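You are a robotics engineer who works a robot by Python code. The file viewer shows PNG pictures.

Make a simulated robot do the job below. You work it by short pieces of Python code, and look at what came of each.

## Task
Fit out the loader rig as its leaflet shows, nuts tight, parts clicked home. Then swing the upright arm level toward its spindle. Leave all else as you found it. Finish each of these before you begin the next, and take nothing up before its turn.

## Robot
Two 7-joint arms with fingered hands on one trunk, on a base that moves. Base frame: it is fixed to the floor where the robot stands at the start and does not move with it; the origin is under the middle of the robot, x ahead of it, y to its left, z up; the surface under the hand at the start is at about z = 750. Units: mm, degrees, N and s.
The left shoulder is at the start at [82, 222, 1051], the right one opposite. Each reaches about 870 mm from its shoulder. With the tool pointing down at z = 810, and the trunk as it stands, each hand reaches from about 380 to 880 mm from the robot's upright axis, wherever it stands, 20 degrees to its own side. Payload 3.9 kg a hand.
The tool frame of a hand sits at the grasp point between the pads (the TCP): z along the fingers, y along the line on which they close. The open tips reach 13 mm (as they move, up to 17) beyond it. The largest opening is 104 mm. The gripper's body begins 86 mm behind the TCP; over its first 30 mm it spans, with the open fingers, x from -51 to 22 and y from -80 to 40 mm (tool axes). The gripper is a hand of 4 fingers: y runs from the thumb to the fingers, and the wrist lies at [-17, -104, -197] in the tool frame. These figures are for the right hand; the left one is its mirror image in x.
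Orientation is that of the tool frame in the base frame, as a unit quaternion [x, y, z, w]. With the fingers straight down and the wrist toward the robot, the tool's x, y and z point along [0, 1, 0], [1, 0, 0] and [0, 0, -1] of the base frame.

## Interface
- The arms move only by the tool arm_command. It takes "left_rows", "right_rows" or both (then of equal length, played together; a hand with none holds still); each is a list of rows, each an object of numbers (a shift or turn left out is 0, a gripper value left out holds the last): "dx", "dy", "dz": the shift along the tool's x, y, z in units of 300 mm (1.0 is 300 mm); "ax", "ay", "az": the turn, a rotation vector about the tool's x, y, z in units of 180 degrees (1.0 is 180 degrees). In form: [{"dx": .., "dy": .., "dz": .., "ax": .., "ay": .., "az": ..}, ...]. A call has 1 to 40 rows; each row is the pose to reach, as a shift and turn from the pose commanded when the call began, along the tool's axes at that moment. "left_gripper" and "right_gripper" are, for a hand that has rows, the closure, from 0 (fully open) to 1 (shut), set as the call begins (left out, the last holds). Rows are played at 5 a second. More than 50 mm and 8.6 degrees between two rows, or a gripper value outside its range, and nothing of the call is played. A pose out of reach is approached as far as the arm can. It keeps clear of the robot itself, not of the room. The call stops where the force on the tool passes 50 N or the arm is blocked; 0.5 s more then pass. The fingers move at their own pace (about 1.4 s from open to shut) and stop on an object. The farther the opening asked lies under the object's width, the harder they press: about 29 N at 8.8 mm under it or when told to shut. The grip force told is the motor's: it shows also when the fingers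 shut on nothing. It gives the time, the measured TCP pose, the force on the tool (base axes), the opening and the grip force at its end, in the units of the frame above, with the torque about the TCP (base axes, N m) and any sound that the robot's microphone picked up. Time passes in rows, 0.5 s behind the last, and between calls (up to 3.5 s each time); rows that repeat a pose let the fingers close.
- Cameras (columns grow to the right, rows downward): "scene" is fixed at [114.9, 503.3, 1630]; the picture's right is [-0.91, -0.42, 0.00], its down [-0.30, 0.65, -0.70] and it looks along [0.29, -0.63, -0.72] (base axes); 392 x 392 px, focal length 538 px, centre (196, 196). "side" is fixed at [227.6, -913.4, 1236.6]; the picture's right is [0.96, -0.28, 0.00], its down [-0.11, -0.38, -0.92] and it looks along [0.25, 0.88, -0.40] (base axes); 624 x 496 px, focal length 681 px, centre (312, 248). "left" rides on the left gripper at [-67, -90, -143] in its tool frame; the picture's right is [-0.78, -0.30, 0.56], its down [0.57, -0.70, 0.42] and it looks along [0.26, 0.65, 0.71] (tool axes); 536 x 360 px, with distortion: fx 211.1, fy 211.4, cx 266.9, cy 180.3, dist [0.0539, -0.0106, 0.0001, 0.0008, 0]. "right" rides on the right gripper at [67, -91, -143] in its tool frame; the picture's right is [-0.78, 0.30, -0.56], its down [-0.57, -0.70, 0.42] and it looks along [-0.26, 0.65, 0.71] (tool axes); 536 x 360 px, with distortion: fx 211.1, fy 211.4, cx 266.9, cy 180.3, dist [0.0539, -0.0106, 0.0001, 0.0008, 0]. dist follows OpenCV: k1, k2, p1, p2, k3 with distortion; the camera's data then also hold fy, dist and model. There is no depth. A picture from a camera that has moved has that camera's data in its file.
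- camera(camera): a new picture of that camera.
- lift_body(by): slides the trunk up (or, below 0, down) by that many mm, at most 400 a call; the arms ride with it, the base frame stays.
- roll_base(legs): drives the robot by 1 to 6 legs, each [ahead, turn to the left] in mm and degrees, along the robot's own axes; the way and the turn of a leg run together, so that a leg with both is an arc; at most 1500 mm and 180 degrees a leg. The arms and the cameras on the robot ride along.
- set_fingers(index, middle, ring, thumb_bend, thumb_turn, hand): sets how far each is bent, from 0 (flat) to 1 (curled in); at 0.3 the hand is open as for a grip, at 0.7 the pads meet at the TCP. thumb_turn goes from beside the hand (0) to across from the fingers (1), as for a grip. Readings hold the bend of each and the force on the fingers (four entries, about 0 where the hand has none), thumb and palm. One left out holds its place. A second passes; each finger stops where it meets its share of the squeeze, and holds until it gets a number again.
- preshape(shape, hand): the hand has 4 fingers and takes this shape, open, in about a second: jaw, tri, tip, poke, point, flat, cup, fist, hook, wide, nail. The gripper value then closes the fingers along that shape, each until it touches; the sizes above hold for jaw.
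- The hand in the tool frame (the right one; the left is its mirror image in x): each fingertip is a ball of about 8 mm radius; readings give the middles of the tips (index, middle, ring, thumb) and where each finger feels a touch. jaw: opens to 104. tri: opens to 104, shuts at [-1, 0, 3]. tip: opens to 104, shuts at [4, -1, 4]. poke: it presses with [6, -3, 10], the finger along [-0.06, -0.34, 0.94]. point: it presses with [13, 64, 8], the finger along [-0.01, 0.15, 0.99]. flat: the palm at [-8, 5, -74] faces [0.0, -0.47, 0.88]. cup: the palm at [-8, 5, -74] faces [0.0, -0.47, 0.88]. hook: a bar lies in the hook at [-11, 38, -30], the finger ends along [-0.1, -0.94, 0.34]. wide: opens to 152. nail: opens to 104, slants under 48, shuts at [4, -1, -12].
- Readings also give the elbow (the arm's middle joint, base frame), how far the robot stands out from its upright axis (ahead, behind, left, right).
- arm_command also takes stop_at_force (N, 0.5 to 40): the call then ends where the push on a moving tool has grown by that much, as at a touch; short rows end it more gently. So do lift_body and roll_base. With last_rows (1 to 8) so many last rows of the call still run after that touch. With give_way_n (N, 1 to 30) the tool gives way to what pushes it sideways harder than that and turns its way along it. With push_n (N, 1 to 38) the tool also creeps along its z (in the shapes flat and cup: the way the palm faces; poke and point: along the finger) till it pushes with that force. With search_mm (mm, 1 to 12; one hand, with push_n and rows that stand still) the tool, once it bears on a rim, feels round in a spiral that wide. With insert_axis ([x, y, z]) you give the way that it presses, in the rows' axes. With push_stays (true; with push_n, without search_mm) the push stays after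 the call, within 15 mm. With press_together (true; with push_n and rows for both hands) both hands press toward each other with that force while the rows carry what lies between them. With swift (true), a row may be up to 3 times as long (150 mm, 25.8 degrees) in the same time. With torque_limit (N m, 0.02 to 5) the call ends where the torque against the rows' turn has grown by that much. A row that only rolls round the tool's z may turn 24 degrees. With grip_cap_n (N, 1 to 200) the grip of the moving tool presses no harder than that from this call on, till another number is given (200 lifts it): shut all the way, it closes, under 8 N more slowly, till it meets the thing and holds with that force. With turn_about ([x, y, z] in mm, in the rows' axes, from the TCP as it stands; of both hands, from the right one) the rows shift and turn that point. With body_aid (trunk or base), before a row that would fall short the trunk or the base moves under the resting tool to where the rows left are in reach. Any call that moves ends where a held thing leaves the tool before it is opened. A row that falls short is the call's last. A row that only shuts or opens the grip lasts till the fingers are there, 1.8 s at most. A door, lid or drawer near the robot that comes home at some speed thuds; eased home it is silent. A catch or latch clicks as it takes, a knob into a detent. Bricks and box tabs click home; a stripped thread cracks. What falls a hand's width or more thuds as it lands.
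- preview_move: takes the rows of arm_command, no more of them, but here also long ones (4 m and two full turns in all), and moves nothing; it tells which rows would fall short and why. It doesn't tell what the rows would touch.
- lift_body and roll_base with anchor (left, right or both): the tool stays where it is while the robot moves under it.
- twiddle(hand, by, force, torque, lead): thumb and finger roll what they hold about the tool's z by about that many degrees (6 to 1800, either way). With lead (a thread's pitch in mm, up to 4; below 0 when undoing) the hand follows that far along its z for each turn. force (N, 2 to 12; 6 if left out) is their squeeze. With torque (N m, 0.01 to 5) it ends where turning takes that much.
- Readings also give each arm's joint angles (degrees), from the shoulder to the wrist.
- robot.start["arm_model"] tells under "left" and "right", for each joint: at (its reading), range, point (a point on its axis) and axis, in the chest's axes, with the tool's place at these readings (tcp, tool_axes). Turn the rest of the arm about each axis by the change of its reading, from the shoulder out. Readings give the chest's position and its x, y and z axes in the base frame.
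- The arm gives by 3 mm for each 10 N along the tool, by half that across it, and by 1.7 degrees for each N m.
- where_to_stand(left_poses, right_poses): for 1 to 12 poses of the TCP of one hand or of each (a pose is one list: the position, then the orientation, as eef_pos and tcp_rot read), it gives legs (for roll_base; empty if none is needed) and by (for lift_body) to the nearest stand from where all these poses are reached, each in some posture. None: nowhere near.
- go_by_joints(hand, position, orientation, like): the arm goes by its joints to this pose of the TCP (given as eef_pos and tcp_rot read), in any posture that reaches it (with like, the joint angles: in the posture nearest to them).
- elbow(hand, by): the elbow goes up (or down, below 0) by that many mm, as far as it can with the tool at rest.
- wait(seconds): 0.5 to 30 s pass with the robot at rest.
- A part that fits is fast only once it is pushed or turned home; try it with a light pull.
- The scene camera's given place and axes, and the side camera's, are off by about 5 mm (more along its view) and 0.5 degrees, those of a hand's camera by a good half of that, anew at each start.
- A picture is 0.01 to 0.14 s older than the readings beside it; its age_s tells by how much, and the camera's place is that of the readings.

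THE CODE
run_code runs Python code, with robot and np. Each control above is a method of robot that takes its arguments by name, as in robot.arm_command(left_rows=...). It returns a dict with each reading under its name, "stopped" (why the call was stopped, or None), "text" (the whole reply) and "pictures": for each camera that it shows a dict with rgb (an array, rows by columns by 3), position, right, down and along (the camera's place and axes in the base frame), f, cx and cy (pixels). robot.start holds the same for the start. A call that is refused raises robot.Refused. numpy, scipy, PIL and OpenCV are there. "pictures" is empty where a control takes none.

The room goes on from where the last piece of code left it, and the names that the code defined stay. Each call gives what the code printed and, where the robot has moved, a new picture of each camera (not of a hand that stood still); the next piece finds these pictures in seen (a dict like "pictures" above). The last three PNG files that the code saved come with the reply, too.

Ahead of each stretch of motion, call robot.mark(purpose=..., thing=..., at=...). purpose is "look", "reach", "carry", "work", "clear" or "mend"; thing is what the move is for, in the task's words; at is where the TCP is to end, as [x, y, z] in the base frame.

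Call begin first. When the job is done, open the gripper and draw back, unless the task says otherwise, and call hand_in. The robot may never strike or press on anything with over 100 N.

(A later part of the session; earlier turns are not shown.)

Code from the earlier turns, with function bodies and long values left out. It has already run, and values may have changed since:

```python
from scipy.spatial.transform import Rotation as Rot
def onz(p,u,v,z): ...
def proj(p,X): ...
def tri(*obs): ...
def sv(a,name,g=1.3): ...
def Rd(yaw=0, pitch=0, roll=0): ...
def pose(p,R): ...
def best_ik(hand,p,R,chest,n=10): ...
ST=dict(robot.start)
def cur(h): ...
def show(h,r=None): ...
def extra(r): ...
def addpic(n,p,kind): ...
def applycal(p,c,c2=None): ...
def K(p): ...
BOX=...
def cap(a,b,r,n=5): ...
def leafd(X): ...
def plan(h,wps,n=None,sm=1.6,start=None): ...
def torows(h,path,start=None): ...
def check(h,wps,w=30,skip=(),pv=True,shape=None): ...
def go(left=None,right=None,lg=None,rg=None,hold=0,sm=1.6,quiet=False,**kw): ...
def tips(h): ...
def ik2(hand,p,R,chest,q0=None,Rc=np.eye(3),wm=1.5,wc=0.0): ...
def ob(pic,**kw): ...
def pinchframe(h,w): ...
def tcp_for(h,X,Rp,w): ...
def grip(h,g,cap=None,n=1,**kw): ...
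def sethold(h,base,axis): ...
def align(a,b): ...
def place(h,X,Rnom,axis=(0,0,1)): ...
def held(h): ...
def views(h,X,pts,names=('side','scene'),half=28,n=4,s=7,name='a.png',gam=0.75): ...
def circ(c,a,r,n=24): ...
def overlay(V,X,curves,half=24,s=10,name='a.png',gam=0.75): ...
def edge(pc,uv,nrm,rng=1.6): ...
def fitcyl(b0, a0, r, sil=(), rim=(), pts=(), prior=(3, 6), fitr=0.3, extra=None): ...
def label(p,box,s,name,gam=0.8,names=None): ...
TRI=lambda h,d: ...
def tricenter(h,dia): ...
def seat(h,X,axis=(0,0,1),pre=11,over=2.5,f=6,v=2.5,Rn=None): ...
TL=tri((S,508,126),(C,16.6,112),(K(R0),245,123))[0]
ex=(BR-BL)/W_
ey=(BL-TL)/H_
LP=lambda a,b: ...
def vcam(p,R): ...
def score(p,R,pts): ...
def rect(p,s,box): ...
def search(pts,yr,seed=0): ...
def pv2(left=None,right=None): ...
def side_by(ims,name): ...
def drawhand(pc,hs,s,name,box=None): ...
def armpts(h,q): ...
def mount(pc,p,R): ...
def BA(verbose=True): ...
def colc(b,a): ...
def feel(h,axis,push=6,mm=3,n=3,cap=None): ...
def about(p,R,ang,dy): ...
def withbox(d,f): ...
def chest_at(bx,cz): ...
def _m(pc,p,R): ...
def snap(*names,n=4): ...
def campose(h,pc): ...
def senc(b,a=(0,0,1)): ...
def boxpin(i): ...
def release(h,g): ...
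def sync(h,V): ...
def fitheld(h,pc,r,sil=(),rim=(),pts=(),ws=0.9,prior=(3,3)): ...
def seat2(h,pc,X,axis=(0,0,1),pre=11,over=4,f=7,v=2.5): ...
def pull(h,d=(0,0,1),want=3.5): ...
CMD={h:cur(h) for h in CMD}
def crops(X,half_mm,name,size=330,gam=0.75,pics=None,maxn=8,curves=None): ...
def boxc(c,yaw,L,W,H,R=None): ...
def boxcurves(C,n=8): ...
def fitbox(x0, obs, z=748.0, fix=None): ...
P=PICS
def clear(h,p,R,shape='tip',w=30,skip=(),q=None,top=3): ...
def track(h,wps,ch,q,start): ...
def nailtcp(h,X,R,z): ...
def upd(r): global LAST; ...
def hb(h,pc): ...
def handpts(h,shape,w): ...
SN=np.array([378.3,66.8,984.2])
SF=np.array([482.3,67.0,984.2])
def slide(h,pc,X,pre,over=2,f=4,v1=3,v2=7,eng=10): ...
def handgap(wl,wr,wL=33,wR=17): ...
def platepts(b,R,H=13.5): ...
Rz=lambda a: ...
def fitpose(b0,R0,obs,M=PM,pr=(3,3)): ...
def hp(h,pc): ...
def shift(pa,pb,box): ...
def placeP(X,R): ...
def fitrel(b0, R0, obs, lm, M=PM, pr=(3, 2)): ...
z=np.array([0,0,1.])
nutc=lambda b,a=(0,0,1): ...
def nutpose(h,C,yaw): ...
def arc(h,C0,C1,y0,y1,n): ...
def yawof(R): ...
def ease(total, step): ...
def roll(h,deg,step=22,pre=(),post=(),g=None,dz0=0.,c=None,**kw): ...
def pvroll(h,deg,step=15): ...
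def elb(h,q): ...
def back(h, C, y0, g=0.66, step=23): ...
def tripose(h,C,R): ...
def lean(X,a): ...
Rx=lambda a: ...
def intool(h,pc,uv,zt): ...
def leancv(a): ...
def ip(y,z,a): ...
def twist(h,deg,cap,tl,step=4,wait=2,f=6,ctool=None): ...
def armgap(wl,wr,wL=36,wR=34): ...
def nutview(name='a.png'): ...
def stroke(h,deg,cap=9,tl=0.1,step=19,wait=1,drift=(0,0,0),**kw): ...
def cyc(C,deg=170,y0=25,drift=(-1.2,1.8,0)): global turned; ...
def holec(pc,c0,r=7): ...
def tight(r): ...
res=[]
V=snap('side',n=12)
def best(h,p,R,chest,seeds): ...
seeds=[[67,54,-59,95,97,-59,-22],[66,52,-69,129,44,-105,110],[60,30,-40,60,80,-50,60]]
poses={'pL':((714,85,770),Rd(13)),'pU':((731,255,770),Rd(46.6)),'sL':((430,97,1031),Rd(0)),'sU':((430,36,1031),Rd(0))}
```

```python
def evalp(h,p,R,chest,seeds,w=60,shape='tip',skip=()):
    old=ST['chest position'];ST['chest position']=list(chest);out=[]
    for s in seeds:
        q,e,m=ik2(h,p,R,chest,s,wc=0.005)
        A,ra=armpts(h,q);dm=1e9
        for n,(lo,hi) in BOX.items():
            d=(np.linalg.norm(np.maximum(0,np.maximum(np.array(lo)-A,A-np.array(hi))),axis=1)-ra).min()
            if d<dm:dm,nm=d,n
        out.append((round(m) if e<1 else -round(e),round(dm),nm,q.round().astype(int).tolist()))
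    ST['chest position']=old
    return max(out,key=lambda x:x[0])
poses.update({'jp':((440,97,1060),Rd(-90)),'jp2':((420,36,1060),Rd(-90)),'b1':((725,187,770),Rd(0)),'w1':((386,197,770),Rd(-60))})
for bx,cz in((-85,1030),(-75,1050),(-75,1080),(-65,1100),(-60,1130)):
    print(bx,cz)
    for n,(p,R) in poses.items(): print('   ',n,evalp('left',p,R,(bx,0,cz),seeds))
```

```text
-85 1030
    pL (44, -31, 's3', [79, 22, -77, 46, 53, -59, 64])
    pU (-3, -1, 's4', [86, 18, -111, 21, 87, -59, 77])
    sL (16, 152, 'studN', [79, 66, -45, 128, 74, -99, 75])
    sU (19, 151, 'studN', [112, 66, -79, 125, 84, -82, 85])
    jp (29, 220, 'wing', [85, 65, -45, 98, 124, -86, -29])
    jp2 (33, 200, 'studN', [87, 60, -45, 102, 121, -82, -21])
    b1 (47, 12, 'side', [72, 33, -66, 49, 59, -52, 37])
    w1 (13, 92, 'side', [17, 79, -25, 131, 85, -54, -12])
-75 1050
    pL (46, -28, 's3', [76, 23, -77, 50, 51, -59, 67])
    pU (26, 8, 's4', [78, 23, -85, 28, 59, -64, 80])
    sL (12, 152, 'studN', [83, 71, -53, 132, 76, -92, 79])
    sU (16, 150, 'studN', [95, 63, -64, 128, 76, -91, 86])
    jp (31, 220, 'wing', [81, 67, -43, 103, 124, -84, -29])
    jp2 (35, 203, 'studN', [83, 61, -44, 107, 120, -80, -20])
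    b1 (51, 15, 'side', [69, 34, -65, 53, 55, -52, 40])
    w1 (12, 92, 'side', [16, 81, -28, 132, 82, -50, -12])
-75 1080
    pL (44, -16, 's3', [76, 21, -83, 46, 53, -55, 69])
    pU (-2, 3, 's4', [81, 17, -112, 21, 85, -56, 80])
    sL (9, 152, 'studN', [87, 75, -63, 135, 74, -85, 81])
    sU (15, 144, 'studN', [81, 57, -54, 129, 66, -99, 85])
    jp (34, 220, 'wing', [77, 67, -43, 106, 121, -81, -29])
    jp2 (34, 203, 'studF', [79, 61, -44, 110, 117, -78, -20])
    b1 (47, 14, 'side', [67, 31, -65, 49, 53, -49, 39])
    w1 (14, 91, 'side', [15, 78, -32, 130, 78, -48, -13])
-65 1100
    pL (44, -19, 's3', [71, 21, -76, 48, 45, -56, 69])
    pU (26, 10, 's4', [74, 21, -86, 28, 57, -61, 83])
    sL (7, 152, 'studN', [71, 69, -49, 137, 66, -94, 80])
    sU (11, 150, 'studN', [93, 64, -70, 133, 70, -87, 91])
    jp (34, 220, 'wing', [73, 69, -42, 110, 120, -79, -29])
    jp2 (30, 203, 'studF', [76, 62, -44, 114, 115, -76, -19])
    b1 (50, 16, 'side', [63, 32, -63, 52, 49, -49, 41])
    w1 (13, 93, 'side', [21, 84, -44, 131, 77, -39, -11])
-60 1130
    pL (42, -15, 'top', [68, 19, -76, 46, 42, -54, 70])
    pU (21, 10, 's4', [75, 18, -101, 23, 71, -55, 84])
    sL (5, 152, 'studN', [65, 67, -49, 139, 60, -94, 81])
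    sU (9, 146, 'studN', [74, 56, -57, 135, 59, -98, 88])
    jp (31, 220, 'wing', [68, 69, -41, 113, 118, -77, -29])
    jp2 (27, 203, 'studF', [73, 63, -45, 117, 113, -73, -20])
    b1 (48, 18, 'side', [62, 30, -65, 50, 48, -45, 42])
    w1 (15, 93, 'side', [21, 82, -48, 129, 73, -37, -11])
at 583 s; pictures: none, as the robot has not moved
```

```python
def Rl(yaw,lean): return Rd(yaw)*Rot.from_euler('y',lean,degrees=True)
print(Rl(-90,20).apply([0,0,1]),Rl(0,-20).apply([0,0,1]))
seeds=[[67,54,-59,95,97,-59,-22],[66,52,-69,129,44,-105,110],[60,30,-40,60,80,-50,20]]
for bx,cz in((-130,1130),(-100,1100),(-100,1160),(-75,1130),(-75,1200),(-50,1230),(-30,1280)):
    print(bx,cz)
    for ln in(20,35):
        print('   L',ln,evalp('left',(714,85,770),Rl(-77,ln),(bx,0,cz),seeds)[:3],evalp('left',(430,97,1031),Rl(-90,ln),(bx,0,cz),seeds)[:3])
    for ln in(0,-15,-30):
        print('   U',ln,evalp('left',(731,255,770),Rl(46.6,ln),(bx,0,cz),seeds)[:3],evalp('left',(430,36,1031),Rl(0,ln),(bx,0,cz),seeds)[:3])
```

```text
[ 0.34202014  0.         -0.93969262] [ 0.         -0.34202014 -0.93969262]
-130 1130
   L 20 (-48, -10, 'wing') (26, 188, 'studN')
   L 35 (-21, -17, 'wing') (16, 173, 'studN')
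   U 0 (-51, -10, 'side') (23, 151, 'studN')
   U -15 (-28, 3, 'side') (20, 144, 'studN')
   U -30 (-10, 26, 'side') (17, 135, 'studN')
-100 1100
   L 20 (-20, 5, 'wing') (21, 187, 'studN')
   L 35 (41, -18, 's4') (11, 172, 'studN')
   U 0 (-23, -3, 's4') (18, 146, 'studN')
   U -15 (24, 13, 'side') (14, 143, 'studN')
   U -30 (46, 40, 'side') (11, 134, 'studN')
-100 1160
   L 20 (-33, -2, 'wing') (19, 187, 'studN')
   L 35 (-6, -12, 'wing') (9, 173, 'studN')
   U 0 (-36, -5, 's4') (16, 150, 'studN')
   U -15 (-12, 12, 'side') (13, 144, 'studN')
   U -30 (27, 33, 'side') (11, 135, 'studN')
-75 1130
   L 20 (-8, 9, 'wing') (14, 186, 'studN')
   L 35 (52, -20, 's4') (5, 172, 'studN')
   U 0 (-10, 3, 's4') (12, 149, 'studN')
   U -15 (39, 22, 'side') (9, 142, 'studN')
   U -30 (51, 41, 'side') (6, 134, 'studN')
-75 1200
   L 20 (-26, 10, 'wing') (13, 187, 'studN')
   L 35 (24, -3, 'wing') (5, 173, 'studN')
   U 0 (-28, 3, 's4') (12, 149, 'studN')
   U -15 (-5, 18, 's4') (9, 143, 'studN')
   U -30 (30, 34, 'side') (8, 136, 'studN')
-50 1230
   L 20 (-17, 19, 'wing') (8, 187, 'studN')
   L 35 (38, 3, 's4') (1, 173, 'studN')
   U 0 (-20, 13, 's4') (8, 150, 'studN')
   U -15 (24, 25, 'side') (6, 143, 'studN')
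   U -30 (37, 45, 'side') (5, 137, 'studN')
-30 1280
   L 20 (-22, 29, 'wing') (6, 187, 'studN')
   L 35 (26, 6, 'wing') (2, 169, 'studN')
   U 0 (-24, 18, 's4') (7, 150, 'studN')
   U -15 (-2, 29, 's4') (6, 144, 'studN')
   U -30 (24, 46, 'side') (6, 139, 'studN')
at 583 s; pictures: none, as the robot has not moved
```

```python
for bx,cz in((-40,1100),(-40,1160),(-20,1100),(-20,1160),(-20,1230),(0,1160),(0,1230),(20,1230)):
    print(bx,cz)
    for ln in(0,10,20):
        print('   L',ln,evalp('left',(714,85,770),Rl(-77,ln),(bx,0,cz),seeds),evalp('left',(430,97,1031),Rl(-90,ln),(bx,0,cz),seeds)[:1])
    for ln in(0,-15):
        print('   U',ln,evalp('left',(731,255,770),Rl(46.6,ln),(bx,0,cz),seeds)[:3],evalp('left',(430,36,1031),Rl(0,ln),(bx,0,cz),seeds)[:1])
print(robot.start['stands out'] if 'stands out' in robot.start else [k for k in robot.start])
```

```text
-40 1100
   L 0 (-21, 25, 'wing', [74, 15, -44, 21, 91, -65, -70]) (24,)
   L 10 (27, 31, 's3', [71, 18, -47, 29, 89, -60, -70]) (16,)
   L 20 (55, 25, 's4', [66, 32, -64, 57, 91, -44, -56]) (9,)
   U 0 (45, 27, 'side') (7,)
   U -15 (52, 35, 'side') (3,)
-40 1160
   L 0 (-32, 32, 'wing', [69, 13, -45, 21, 91, -58, -73]) (21,)
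   L 10 (-11, 27, 'wing', [69, 13, -47, 21, 91, -54, -77]) (13,)
   L 20 (43, 29, 's4', [62, 24, -58, 45, 89, -43, -66]) (6,)
   U 0 (33, 19, 's4') (5,)
   U -15 (52, 32, 'side') (2,)
-20 1100
   L 0 (-8, 26, 'wing', [74, 15, -43, 21, 91, -68, -70]) (20,)
   L 10 (48, 39, 's4', [64, 27, -50, 50, 88, -58, -59]) (12,)
   L 20 (60, 30, 's4', [64, 37, -65, 67, 87, -42, -50]) (5,)
   U 0 (42, 35, 'side') (3,)
   U -15 (50, 37, 'side') (0,)
-20 1160
   L 0 (-19, 32, 'wing', [69, 13, -44, 21, 91, -61, -73]) (17,)
   L 10 (32, 43, 'wing', [64, 18, -48, 34, 88, -55, -70]) (9,)
   L 20 (55, 37, 's4', [63, 32, -69, 58, 92, -37, -57]) (2,)
   U 0 (47, 31, 's4') (2,)
   U -15 (57, 35, 'side') (0,)
-20 1230
   L 0 (-37, 47, 'wing', [64, 12, -46, 21, 91, -52, -76]) (16,)
   L 10 (-16, 41, 'wing', [63, 11, -48, 21, 91, -48, -80]) (8,)
   L 20 (33, 34, 'wing', [57, 16, -52, 35, 86, -40, -76]) (2,)
   U 0 (23, 24, 's4') (3,)
   U -15 (45, 31, 'side') (2,)
0 1160
   L 0 (-6, 33, 'wing', [69, 13, -44, 21, 91, -64, -73]) (13,)
   L 10 (49, 52, 's4', [59, 26, -54, 51, 88, -52, -60]) (5,)
   L 20 (60, 40, 's4', [62, 37, -73, 67, 89, -34, -50]) (0,)
   U 0 (45, 37, 'side') (0,)
   U -15 (54, 38, 'side') (-5,)
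0 1230
   L 0 (-24, 46, 'wing', [63, 12, -45, 21, 91, -55, -76]) (11,)
   L 10 (-3, 41, 'wing', [63, 11, -47, 21, 91, -50, -81]) (4,)
   L 20 (49, 46, 's4', [57, 26, -67, 51, 90, -33, -63]) (0,)
   U 0 (39, 29, 's4') (0,)
   U -15 (54, 35, 'side') (3,)
20 1230
   L 0 (-11, 47, 'wing', [63, 12, -45, 21, 91, -57, -76]) (7,)
   L 10 (43, 62, 's4', [54, 21, -51, 45, 86, -48, -67]) (1,)
   L 20 (55, 47, 's4', [55, 32, -71, 62, 86, -30, -54]) (-8,)
   U 0 (50, 37, 'side') (0,)
   U -15 (58, 37, 'side') (2,)
[660.0, 235.0, 554.0, 483.0]
at 583 s; pictures: none, as the robot has not moved
```

```python
p,R=CMD['left']
RLp=Rl(-77.1,14)
wl=[(p+z*24,R,12),((530,90,1056),Rl(-82,7),30),((585,110,1050),RLp,35)]
wr=[((480,-140,1078),Rd(55),30)]
check('left',wl,w=36,pv=False,skip=('studF',));check('right',wr,w=31,pv=False);print(armgap(wl,wr));pv2(wl,wr)
sr=[[89.5,92.0,-85.5,122.2,-100.7,50.8,-137.5],[62.5,40.0,-50.9,102.2,-121.8,71.5,-151.5]]
for bx,cz in((-130,1230),(-40,1230),(-40,1100)):
    for yw in(35,45,55):print(bx,cz,yw,evalp('right',(480,-140,1078),Rd(yw),(bx,0,cz),sr[:1]))
print(evalp('left',(675,110,1050),RLp,(-40,0,1230),seeds),evalp('left',(675,110,920),RLp,(-40,0,1100),seeds))
```

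```text
left 7 rows; q end [ 72.  47. -57.  76.  96. -60. -44.] err 0.0 min margin 45 [(9.4, 'bar', 0, [0, -26, 2]), (17.9, 'wing', 0, [-7, 26, 4]), (22.9, 'gF', 0, [0, -26, 2]), (31.6, 'keyK', 1, [-7, 26, 4])]
right 7 rows; q end [  93.   75.  -91.  101.  -90.   40. -172.] err 69.3 min margin 0 [(137.0, 'wing', 6, [10, 46, -23]), (152.1, 'keyK', 6, [10, 46, -23]), (160.4, 'studF', 6, [10, 46, -23]), (173.1, 'head', 0, [-38, 8, -24])]
[158. 144. 134. 137. 144. 153. 156.]
right hand would fall short: row 4, 5, 6, 7 (row 4: joint 7 at its end (1 is at the shoulder); short by 12.0 mm and 5.0 degrees; another posture of the arm reaches the last pose; with body_aid the robot looks for a place from which the rows are in reach)
-130 1230 35 (-12, 293, 'wing', [76, 72, -69, 94, -90, 53, -172])
-130 1230 45 (-42, 284, 'wing', [83, 74, -77, 97, -90, 48, -172])
-130 1230 55 (-70, 273, 'wing', [93, 75, -90, 101, -90, 41, -172])
-40 1230 35 (4, 300, 'wing', [73, 85, -66, 113, -88, 51, -168])
-40 1230 45 (-22, 295, 'wing', [68, 83, -61, 113, -90, 53, -172])
-40 1230 55 (-51, 284, 'wing', [82, 84, -76, 116, -90, 47, -172])
-40 1100 35 (1, 270, 'head', [78, 83, -52, 106, -79, 69, -171])
-40 1100 45 (-25, 216, 'head', [62, 71, -29, 105, -90, 82, -172])
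-40 1100 55 (-56, 214, 'head', [63, 70, -29, 107, -90, 82, -172])
(58, 224, 'studF', [77, 50, -65, 76, 102, -57, -45]) (58, 119, 'studF', [77, 50, -65, 76, 102, -57, -45])
at 583 s; pictures: scene, side
```

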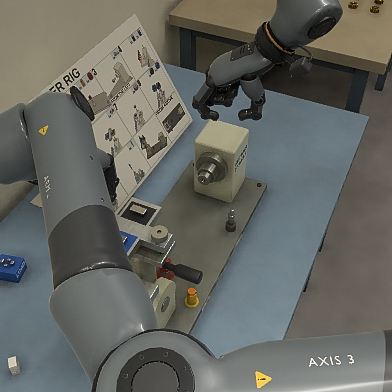

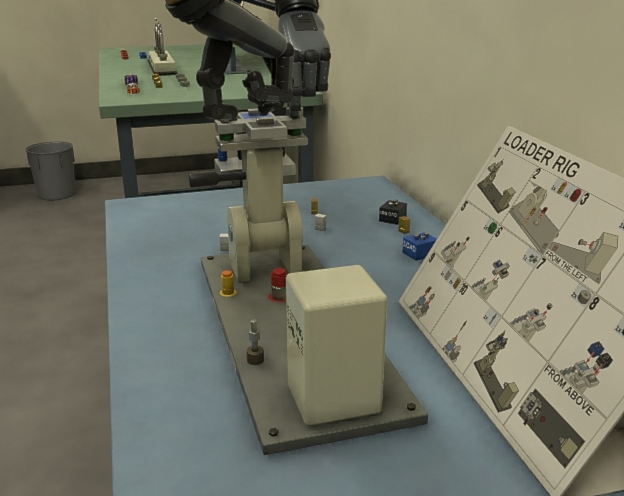

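```python
def fakecam(h,p,R,base):
    k=dict(K(base));p0,R0=campose(h,base);T=R*R0.inv()
    k['position']=p+T.apply(np.array(k['position'])-p0)
    for n in('right','down','along'):k[n]=T.apply(np.array(k[n]))
    return k
for p_,yw,ln in(((460,-170,1065),15,0),((460,-160,1080),25,15),((460,-150,1090),25,25),((440,-140,1090),25,20),((440,-130,1100),20,25)):
    R_=Rl(yw,ln);k=fakecam('right',np.array(p_,float),R_,P['RN1'])
    print(p_,yw,ln,[proj(k,np.array(X,float)).round().tolist() for X in((430,97,1010),(430,97,1100),(430,36,1010))],evalp('right',p_,R_,(-40,0,1100),sr[:1]),evalp('right',p_,R_,(-40,0,1230),sr[:1])[0])
```

```text
(460, -170, 1065) 15 0 [[-30.0, 21.0], [-82.0, -136.0], [34.0, 84.0]] (24, 291, 'wing', [91, 93, -67, 115, -85, 68, -148]) 22
(460, -160, 1080) 25 15 [[85.0, 105.0], [52.0, 20.0], [114.0, 139.0]] (9, 273, 'head', [62, 89, -39, 108, -71, 66, -163]) 6
(460, -150, 1090) 25 25 [[113.0, 145.0], [80.0, 81.0], [137.0, 171.0]] (7, 265, 'head', [59, 89, -38, 105, -63, 64, -165]) 4
(440, -140, 1090) 25 20 [[123.0, 131.0], [100.0, 64.0], [149.0, 160.0]] (11, 286, 'head', [66, 93, -45, 111, -64, 62, -161]) 8
(440, -130, 1100) 20 25 [[124.0, 159.0], [95.0, 100.0], [152.0, 184.0]] (18, 288, 'head', [65, 93, -43, 112, -64, 60, -154]) 15
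at 583 s; pictures: none, as the robot has not moved
```

```python
wr=[((375,-150,1095),Rl(20,22),20)]
assert pv2(wl,wr)
robot.mark(purpose='clear',thing='nut',at=[585,110,1050])
release('left',0.67)
p,R=CMD['left'];wl[0]=(p+z*24,R,12)
r=go(left=wl,right=wr)
V=snap('side','left','right');print(shift(P['S3'],V['side'],(212,124,284,152)))
addpic('S5',V['side'],'side')
robot.mark(purpose='reach',thing='LOAD block',at=[675,110,1050])
r=upd(robot.roll_base(legs=[[90,0]]));extra(r);show('left');show('right');print(ST['chest position'],ST['chest axes'])
for h in('left','right'):CMD[h]=cur(h)
```

```text
every row is in reach
left p [ 485.3   65.3 1024. ] z [-0.004  0.004 -1.   ] y [-0.004 -1.    -0.004] F [0.1, -0.1, -0.5] M [-0.06, 0.01, -0.01] w 36.1 gf 0.1 stopped None
   tips [[-9.2, 23.5, 4.3], [11.3, -3.5, -47.8], [30.3, -7.3, -54.7], [-0.3, -26.4, 2.6]] ff [0.0, 0.0, 0.0, 0.0, 0.1, 0.0]
  > left joints allow a turn about the tool's z of: [60.0, -210.0]
left p [ 585.5  109.4 1050.2] z [ 0.237  0.055 -0.97 ] y [ 0.226 -0.974 -0.   ] F [-0.2, 1.0, 0.0] M [0.0, -0.01, -0.04] w 36.1 gf 0.1 stopped None
   err [ 0.5 -0.6  0.2] [ 0.03 -0.1   0.18] q [75.6, 49.0, -63.6, 75.6, 100.3, -56.5, -44.9]
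right p [ 375.6 -150.1 1093.2] z [-0.124  0.351 -0.928] y [0.94  0.341 0.003] F [0.2, -0.9, -0.5] M [-0.01, 0.02, -0.01] w 30.9 gf 0.0 stopped None
   err [ 0.6 -0.1 -1.8] [-0.1  -0.25 -0.04] q [80.2, 95.6, -84.0, 114.8, -66.2, 36.6, -165.4]
  > left joints allow a turn about the tool's z of: [40.0, -180.0]
  > right joints allow a turn about the tool's z of: [350.0, 0.0]
(array([-0.15,  0.04], dtype=float32), 0.977)
left p [ 678.   109.5 1047.5] z [ 0.236  0.055 -0.97 ] y [ 0.224 -0.975 -0.001] F [0.5, -0.1, -0.6] M [-0.01, 0.02, 0.0] w 36.1 gf 0.1 stopped None
right p [ 468.2 -150.9 1092. ] z [-0.129  0.352 -0.927] y [ 0.94   0.341 -0.002] F [-0.5, 0.6, 0.0] M [0.02, 0.04, 0.0] w 30.9 gf 0.0 stopped None
[-35.1, -0.5, 1237.5] [[1.0, 0.0025, -0.0027], [-0.0025, 1.0, 0.0], [0.0027, 0.0, 1.0]]
at 588 s; pictures: scene, right, left, side
```

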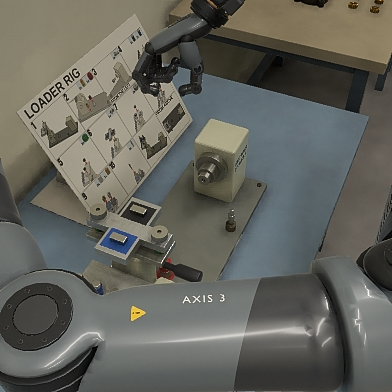

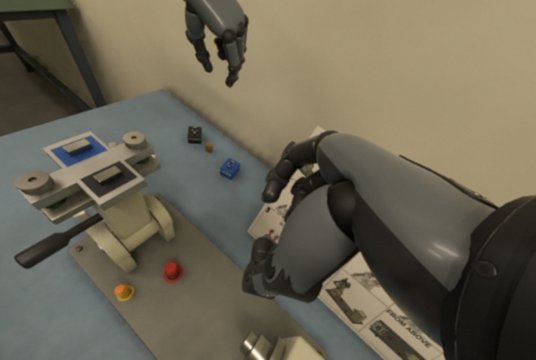

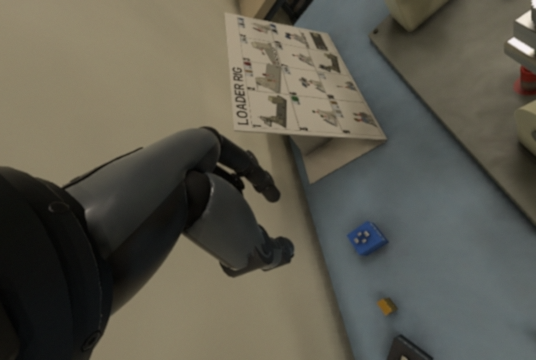

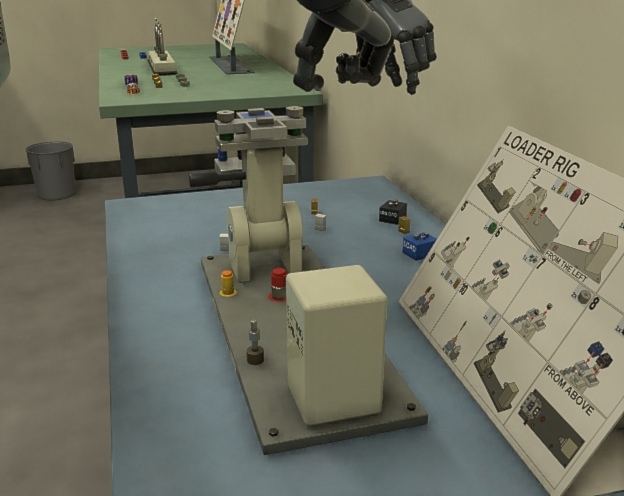

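```python
robot.mark(purpose='reach',thing='LOAD block',at=[678,110,912])
r=upd(robot.lift_body(by=-135,anchor='right'));extra(r);show('left');show('right');print(ST['chest position'],ST['left_joint angles'],ST['right_joint angles'])
for h in('left','right'):CMD[h]=cur(h)
V=snap('side','left','right',n=6);addpic('L21',V['left'],'left');addpic('R14',V['right'],'right')
def blockc(c,yaw,R=None):
    return boxcurves(boxc(c,yaw,47,39.5,29,R),6)
overlay(V,np.array([714,85,765.]),blockc((713.9,85.3,748),12.9),half=22,s=11)
overlay({'r':V['right'],'s':V['side']},np.array([430,67,1012.]),list(nutc(SF+[0,0,25.1]))+list(nutc(SN+[0,0,25.1]))+boxcurves(boxc((430.3,97.5,1009.3),0,24,12.3,6.5),4)+boxcurves(boxc((430.3,36.3,1009.3),0,24,12.3,6.5),4),half=50,s=7,name='b.png')
```

```text
left p [676.2 109.6 914.4] z [ 0.239  0.055 -0.969] y [ 0.222 -0.975 -0.   ] F [0.6, -0.2, 0.1] M [-0.03, -0.02, -0.02] w 36.1 gf 0.0 stopped None
right p [ 466.2 -150.3 1093.4] z [-0.125  0.351 -0.928] y [0.94  0.34  0.002] F [-0.3, -0.3, -0.2] M [-0.01, -0.01, 0.03] w 30.9 gf 0.1 stopped None
[-39.7, -0.3, 1104.8] [75.6, 49.1, -64.0, 75.5, 100.4, -56.1, -45.1] [92.2, 96.8, -76.8, 109.2, -58.7, 54.3, -162.5]
at 591 s; pictures: scene, right, left, side, a.png, b.png
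```

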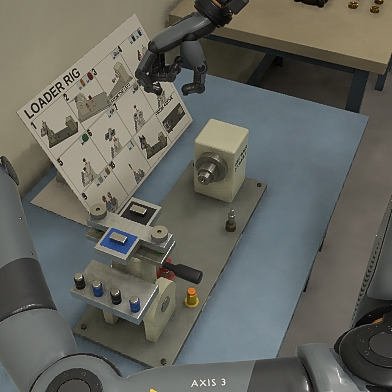

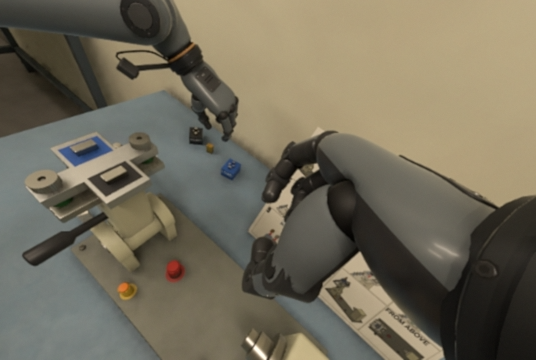

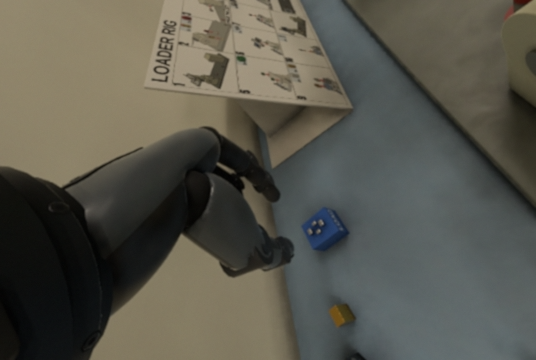

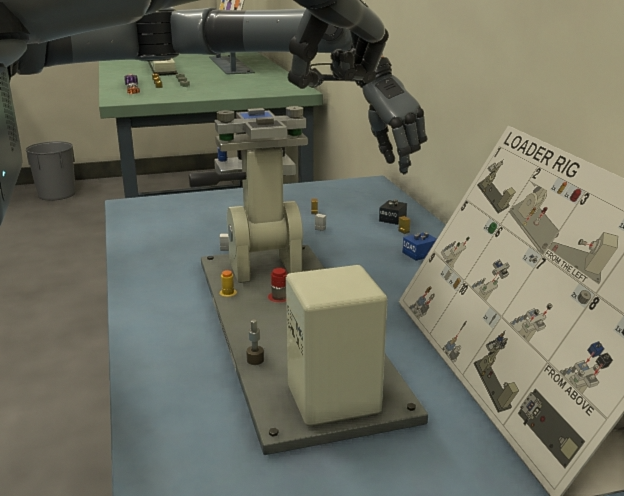

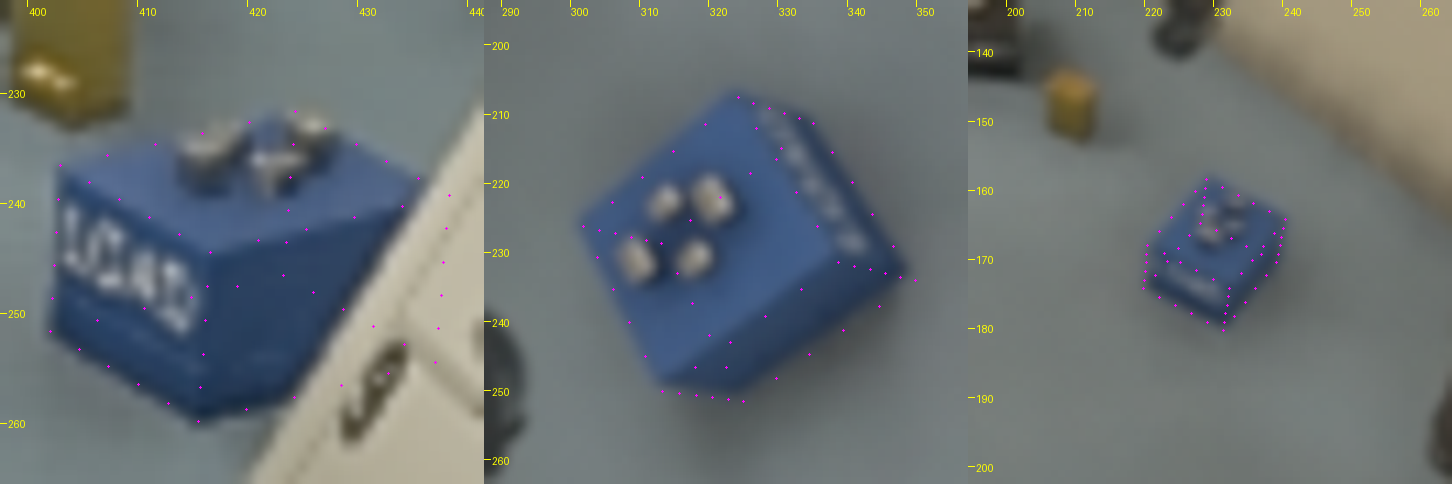

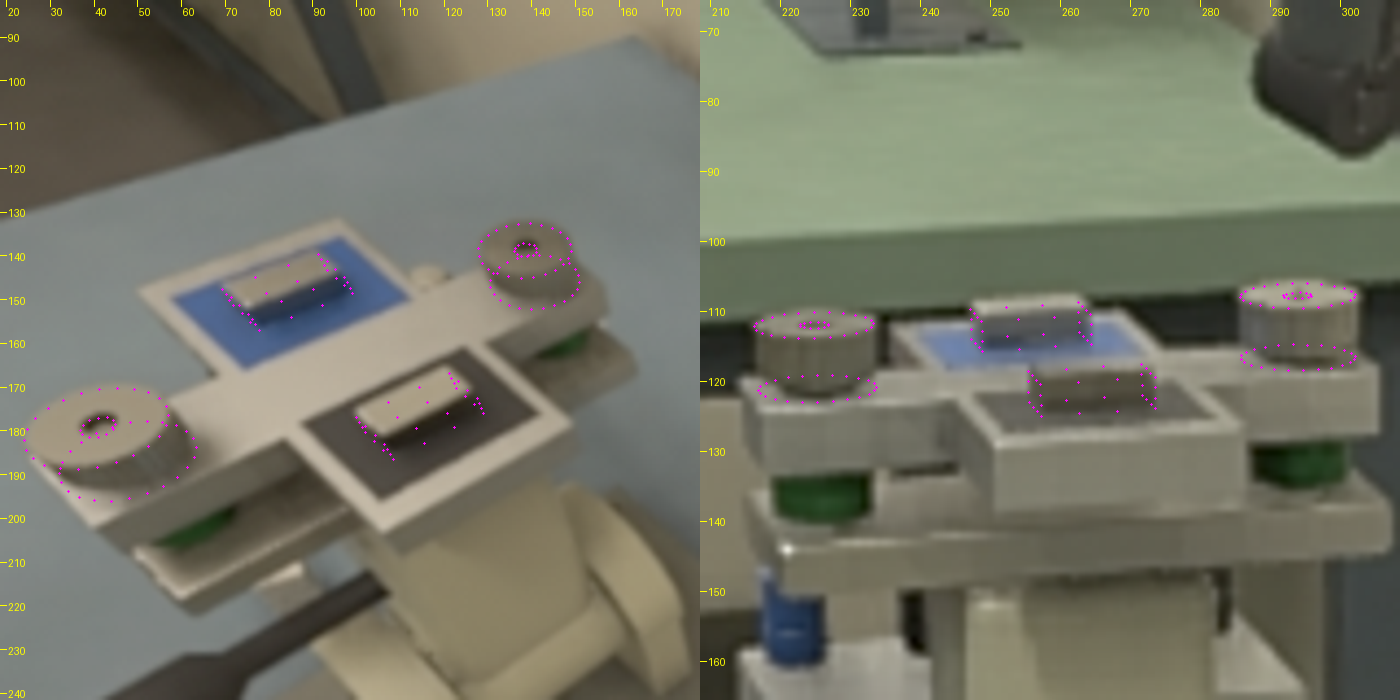

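```python
GL=np.array([713.6,85.1,771.0]);pG,RG=tcp_for('left',GL,Rl(-77.1,14),39.5)
wl=[(pG+[-8,4,75],RG,35),(pG+z*34,RG,15)]
check('left',wl+[(pG,RG,6)],w=58,pv=False,skip=('LOAD',));assert pv2(left=wl+[(pG,RG,6)])
robot.mark(purpose='reach',thing='LOAD block',at=[float(x) for x in pG])
r=go(left=wl,lg=0.44)
V=snap('side','left','right',n=6);addpic('L22',V['left'],'left');print(ST['left_fingertips'],ST['left_gripper_width'])
overlay({'l':V['left']},np.array([714,85,768.]),blockc((713.9,85.3,748),12.9),half=24,s=18)
```

```text
left 13 rows; q end [ 64.  29. -55.  53.  87. -47. -50.] err 0.0 min margin 51 [(6.3, 'LOADbits', 12, [12, 8, -22]), (14.9, 'table', 12, [0, -37, 2]), (27.9, 's4', 12, [999, 999, 7]), (61.7, 'brass1', 4, [0, -37, 2])]
every row is in reach
left p [717.4  84.6 811.7] z [ 0.237  0.027 -0.971] y [ 0.362 -0.93   0.062] F [0.8, 0.3, -0.6] M [-0.01, 0.02, -0.02] w 56.3 gf 0.0 stopped None
   err [ 0.3 -1.1  2. ] [-0.09  0.25  0.21] q [70.0, 34.7, -65.0, 57.7, 95.4, -45.2, -46.1]
  > left joints allow a turn about the tool's z of: [10.0, -10.0]
[[-10.3, 35.9, 3.1], [11.0, -4.6, -46.6], [30.3, -7.3, -54.7], [0.9, -38.0, 3.0]] 56.3
at 594 s; pictures: scene, left, side, a.png
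```

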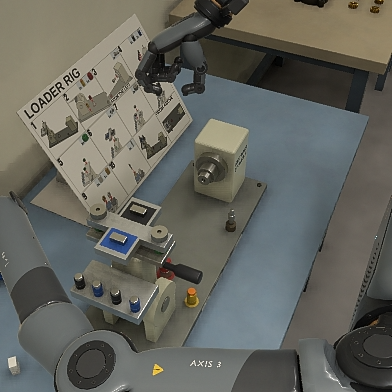

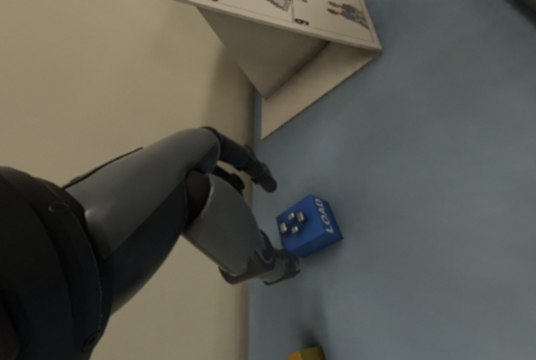

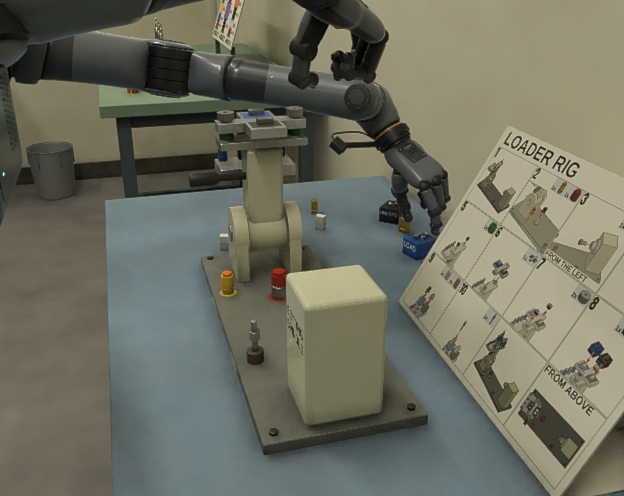

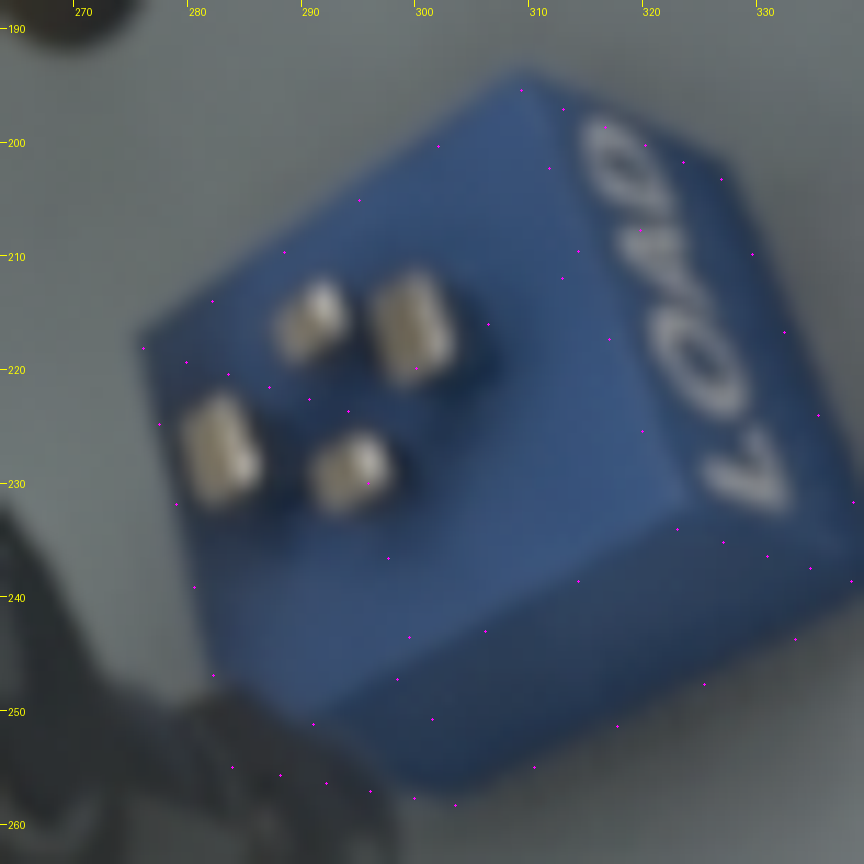

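```python
obs=[(P['L22'],309.5,193.3,1),(P['L22'],275.5,217,1),(P['L22'],324.5,232,1),(P['L22'],327.5,201.5,0),(P['L22'],303.3,258,0),
     (P['L21'],323.7,206.5,1),(P['L21'],300.7,225.2,1),(P['L21'],312.8,249.2,1),(P['L21'],338.5,230.3,1),(P['L21'],349.3,232.8,0),(P['L21'],334,210.3,0),
     (P['S5'],402.8,236.5,1),(P['S5'],416.5,244.5,1),(P['S5'],415.5,260.3,0),(P['S5'],402,251.5,0)]
xb=fitbox([713.9,85.3,12.9,47,39.5,29],obs)
cL=np.array([xb[0],xb[1],748.]);RLb=Rz(xb[2])
for nm,a,b in(('A',(299.7,216.3),(320.5,222.5)),('B',(283,227.2),(310,231)),('C',(291,215.8),(313.8,222.8)),('D',(294.3,229.2),(318,230.7))):
    X,e=tri((K(P['L22']),*a),(K(P['L21']),*b));print(nm,RLb.inv().apply(X-cL).round(1),e,[RLb.inv().apply(onz(K(P['L22']),*a,zz)-cL).round(1).tolist() for zz in(781,782,783)])
crops(cL+[0,0,30],22,'a.png',size=440,pics={n:P[n] for n in('L22','L21','L11','L12','S5','R14')})
```

```text
[713.8  83.9  13.1  48.3  40.1  29.4] res [-0.2  0.  -0.1  0.  -1.   0.1 -0.4 -0.  -0.  -0.5  0.3 -0.2  0.4  0.3  0.   0.4  0.4 -0.1  0.8  0.1  1.1 -0.2  0.   0.2  0.3  0.2  0.2 -0.  -0.1  0.5]
A [-8.5 -2.2 33.1] [0.1, 0.1] [[-8.5, -2.5, 33.0], [-9.1, -1.9, 34.0], [-9.8, -1.2, 35.0]]
B [ 9.8  0.7 38.2] [0.2, 0.2] [[14.1, -2.3, 33.0], [13.3, -1.7, 34.0], [12.5, -1.1, 35.0]]
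C [ 1.1 -8.3 33. ] [0.1, 0.1] [[1.1, -8.1, 33.0], [0.3, -7.5, 34.0], [-0.4, -6.8, 35.0]]
D [ 0.8  5.9 33.9] [0.5, 0.5] [[1.4, 5.9, 33.0], [0.7, 6.5, 34.0], [-0.0, 7.0, 35.0]]
at 594 s; pictures: a.png
```

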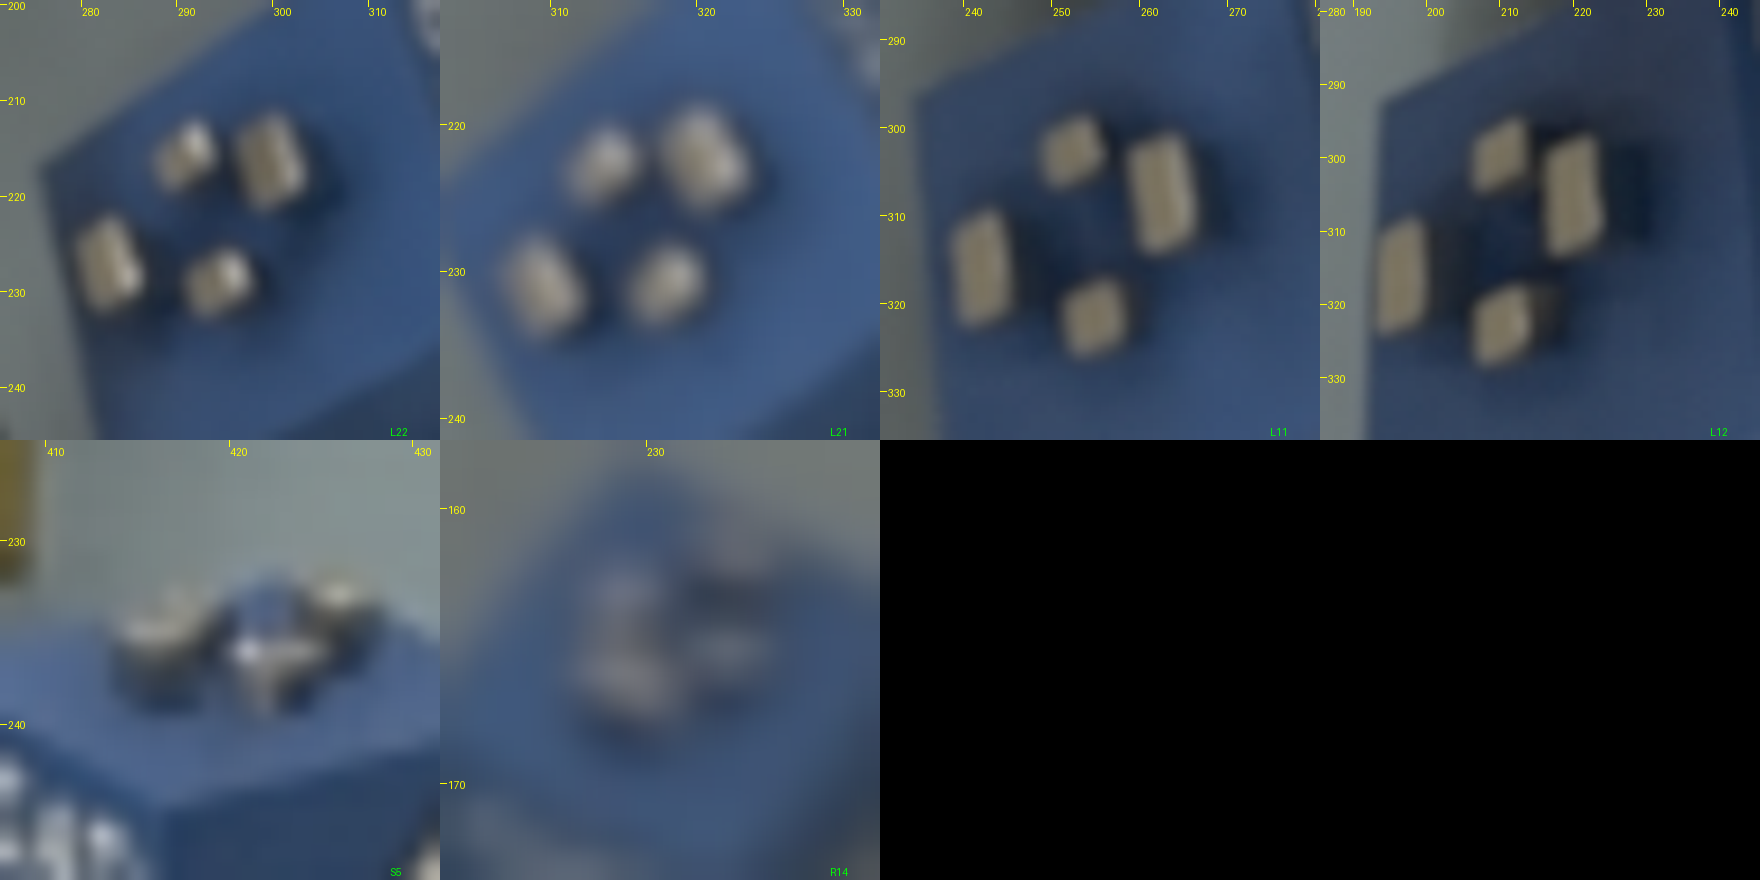

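```python
GL=np.array([713.8,83.9,771.0]);pG,RG=tcp_for('left',GL,Rl(-76.9,14),40)
pm,Rm=campose('left',P['L22']);pc,Rc_=cur('left');print(pm.round(1),pc.round(1),CMD['left'][0].round(1),pG.round(1))
d=pG-pm;p,R=CMD['left'];R2=RG*Rm.inv()*R
robot.mark(purpose='reach',thing='LOAD block',at=[float(x) for x in pG])
r=go(left=[(p+[d[0],d[1],-14],R2,10),(p+d,R2,7)],sm=1.0)
V=snap('left',n=4);p_,R_=campose('left',V['left']);print((p_-pG).round(1))
grip('left',1.0,cap=16,n=2);print(ST['left_touch'])
V=snap('left','side',n=6);addpic('L23',V['left'],'left')
overlay(V,np.array([714,85,768.]),boxcurves(boxc(cL,xb[2],48,40,29.4),6),half=28,s=14)
```

```text
[715.7  86.3 812. ] [717.4  84.6 811.7] [717.2  85.3 810.5] [717.3  84.5 775.7]
left p [717.9  83.6 775.7] z [ 0.245  0.031 -0.969] y [ 0.36  -0.931  0.062] F [-0.5, -0.2, -0.5] M [0.02, 0.01, 0.04] w 56.3 gf 0.1 stopped None
   err [-1.   0.1  1.6] [ 0.07 -0.01 -0.01] q [67.8, 30.7, -64.5, 52.4, 94.9, -43.1, -50.0]
  > left joints allow a turn about the tool's z of: [10.0, -10.0]
[ 0.7 -0.9 -1.7]
left p [717.9  83.4 775.6] z [ 0.245  0.031 -0.969] y [ 0.36  -0.931  0.062] F [-0.4, -0.8, 0.2] M [0.01, -0.03, 0.03] w 33.7 gf 16.3 stopped None
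   tips [[-8.7, 21.8, 3.2], [11.2, -2.8, -53.3], [30.7, -6.5, -60.7], [1.3, -26.3, 3.0]] ff [14.4, 0.0, 0.0, 0.1, 14.5, 0.1]
  > left joints allow a turn about the tool's z of: [10.0, -10.0]
[[-8.2, 18.1, 3.4], None, None, [1.0, -20.2, 3.4]]
at 597 s; pictures: scene, left, side, a.png
```

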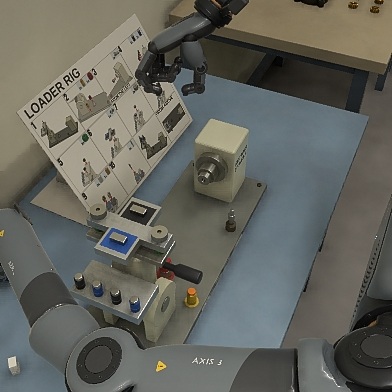

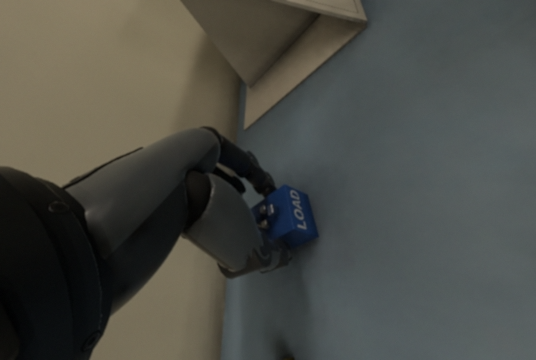

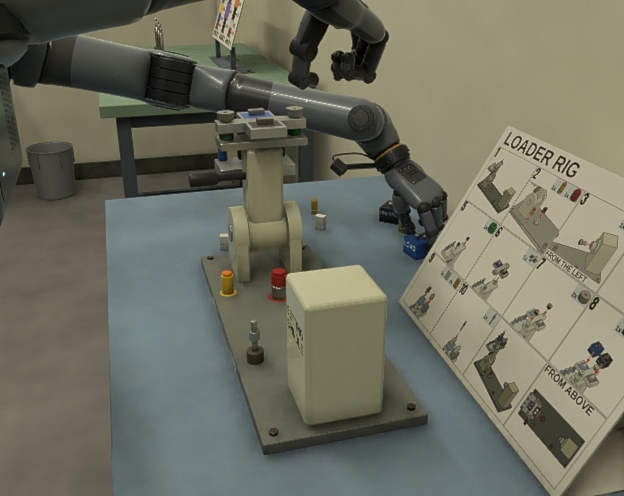

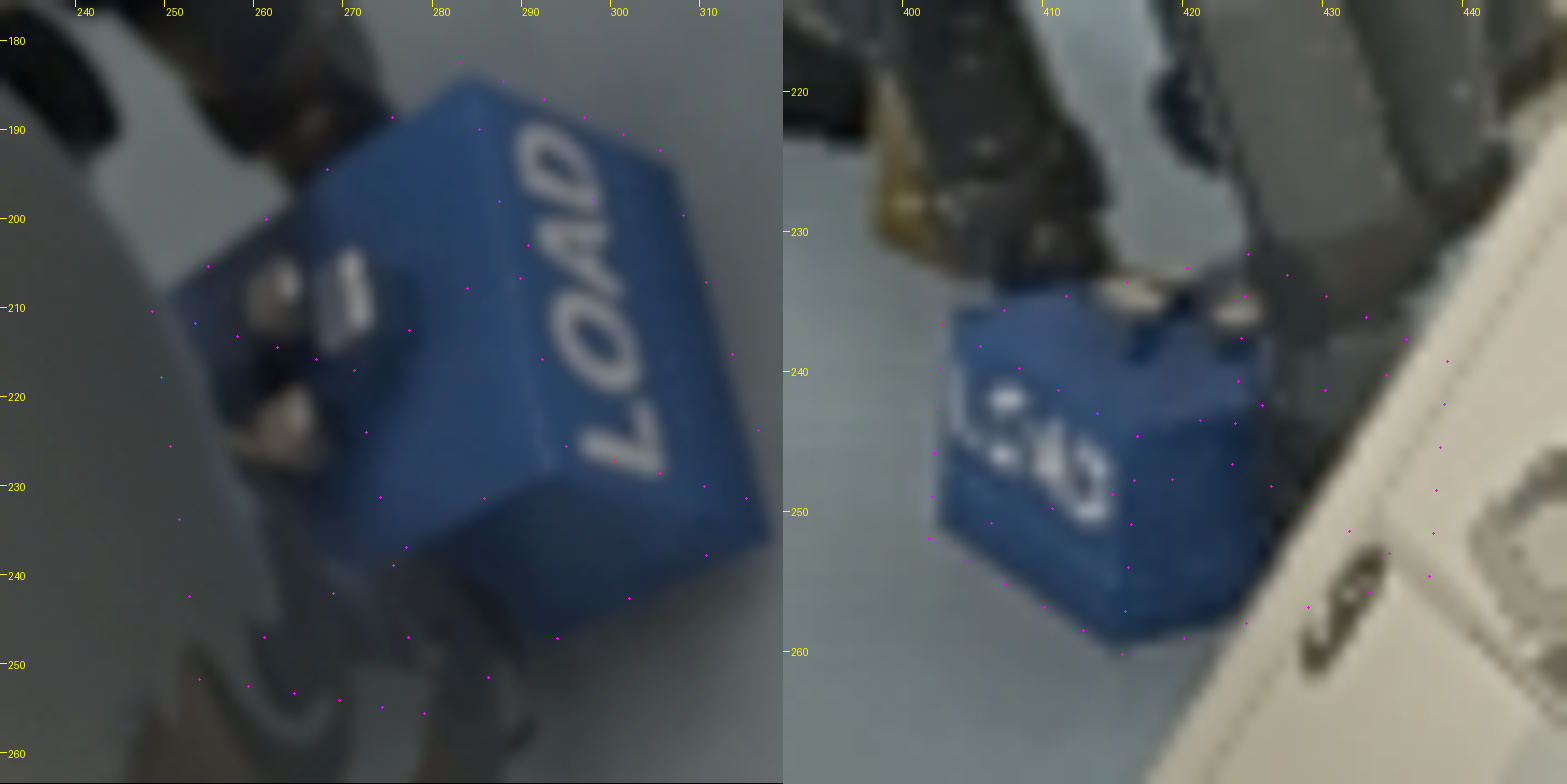

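```python
xb2=fitbox([713.8,83.9,13.1,48,40,29.4],[(P['L23'],284.3,183.5,1),(P['L23'],294.3,228,1),(P['L23'],307,193.5,0),(P['L23'],318.3,236,0)],fix=(48,40,29.4))
HB={}
def sethb(h,pc,c,Rb):
    p,R=campose(h,pc);HB[h]=(R.inv().apply(np.array(c,float)-p),R.inv()*Rb)
def gethb(h,pc=None):
    p,R=campose(h,pc) if pc is not None else cur(h);return p+R.apply(HB[h][0]),R*HB[h][1]
def placeb(h,c,Rb):
    R=Rb*HB[h][1].inv();return np.array(c,float)-R.apply(HB[h][0]),R
sethb('left',P['L23'],(xb2[0],xb2[1],748),Rz(xb2[2]));print(HB['left'][0].round(1))
KB=np.array([430.3,97.5,1009.3]);KK=np.array([430.3,36.3,1009.3])
pS,RS=placeb('left',KB+z*16,Rz(0));p,R=CMD['left']
wl=[(p+z*30,R,15),((660,110,930),R,44),((560,108,1075),RS,44),(pS+[12,0,26],RS,35),(pS+z*8,RS,14),(pS,RS,8)]
check('left',wl,w=40,pv=False,skip=('LOAD','LOADbits'));print(armgap(wl,[CMD['right']]).min());assert pv2(left=wl)
print([ (p_+R_.apply(HB['left'][0])).round().tolist() for p_,R_ in plan('left',wl)])
```

```text
[714.2  84.    9.4  48.   40.   29.4] res [-0.  -0.1 -0.4  0.6 -0.2 -0.1  0.5 -0.5 -0.  -0.1 -0. ]
[-9.4 -3.5 24.2]
left 17 rows; q end [ 60.  82. -33. 134. 104. -61. -13.] err 0.0 min margin 10 [(19.1, 'table', 0, [0, -28, 2]), (26.7, 'keyB', 16, [0, -28, 2]), (28.1, 'wing', 16, [0, -28, 2]), (29.0, 'bar', 16, [-7, 28, 4])]
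175.0
every row is in reach
[[715.0, 84.0, 753.0], [715.0, 84.0, 766.0], [710.0, 86.0, 788.0], [694.0, 93.0, 822.0], [676.0, 101.0, 861.0], [658.0, 108.0, 898.0], [635.0, 110.0, 935.0], [611.0, 110.0, 970.0], [586.0, 110.0, 1006.0], [561.0, 109.0, 1037.0], [530.0, 106.0, 1050.0], [496.0, 103.0, 1050.0], [463.0, 100.0, 1051.0], [441.0, 98.0, 1046.0], [433.0, 97.0, 1036.0], [430.0, 97.0, 1028.0], [430.0, 98.0, 1025.0]]
at 597 s; pictures: scene, side
```

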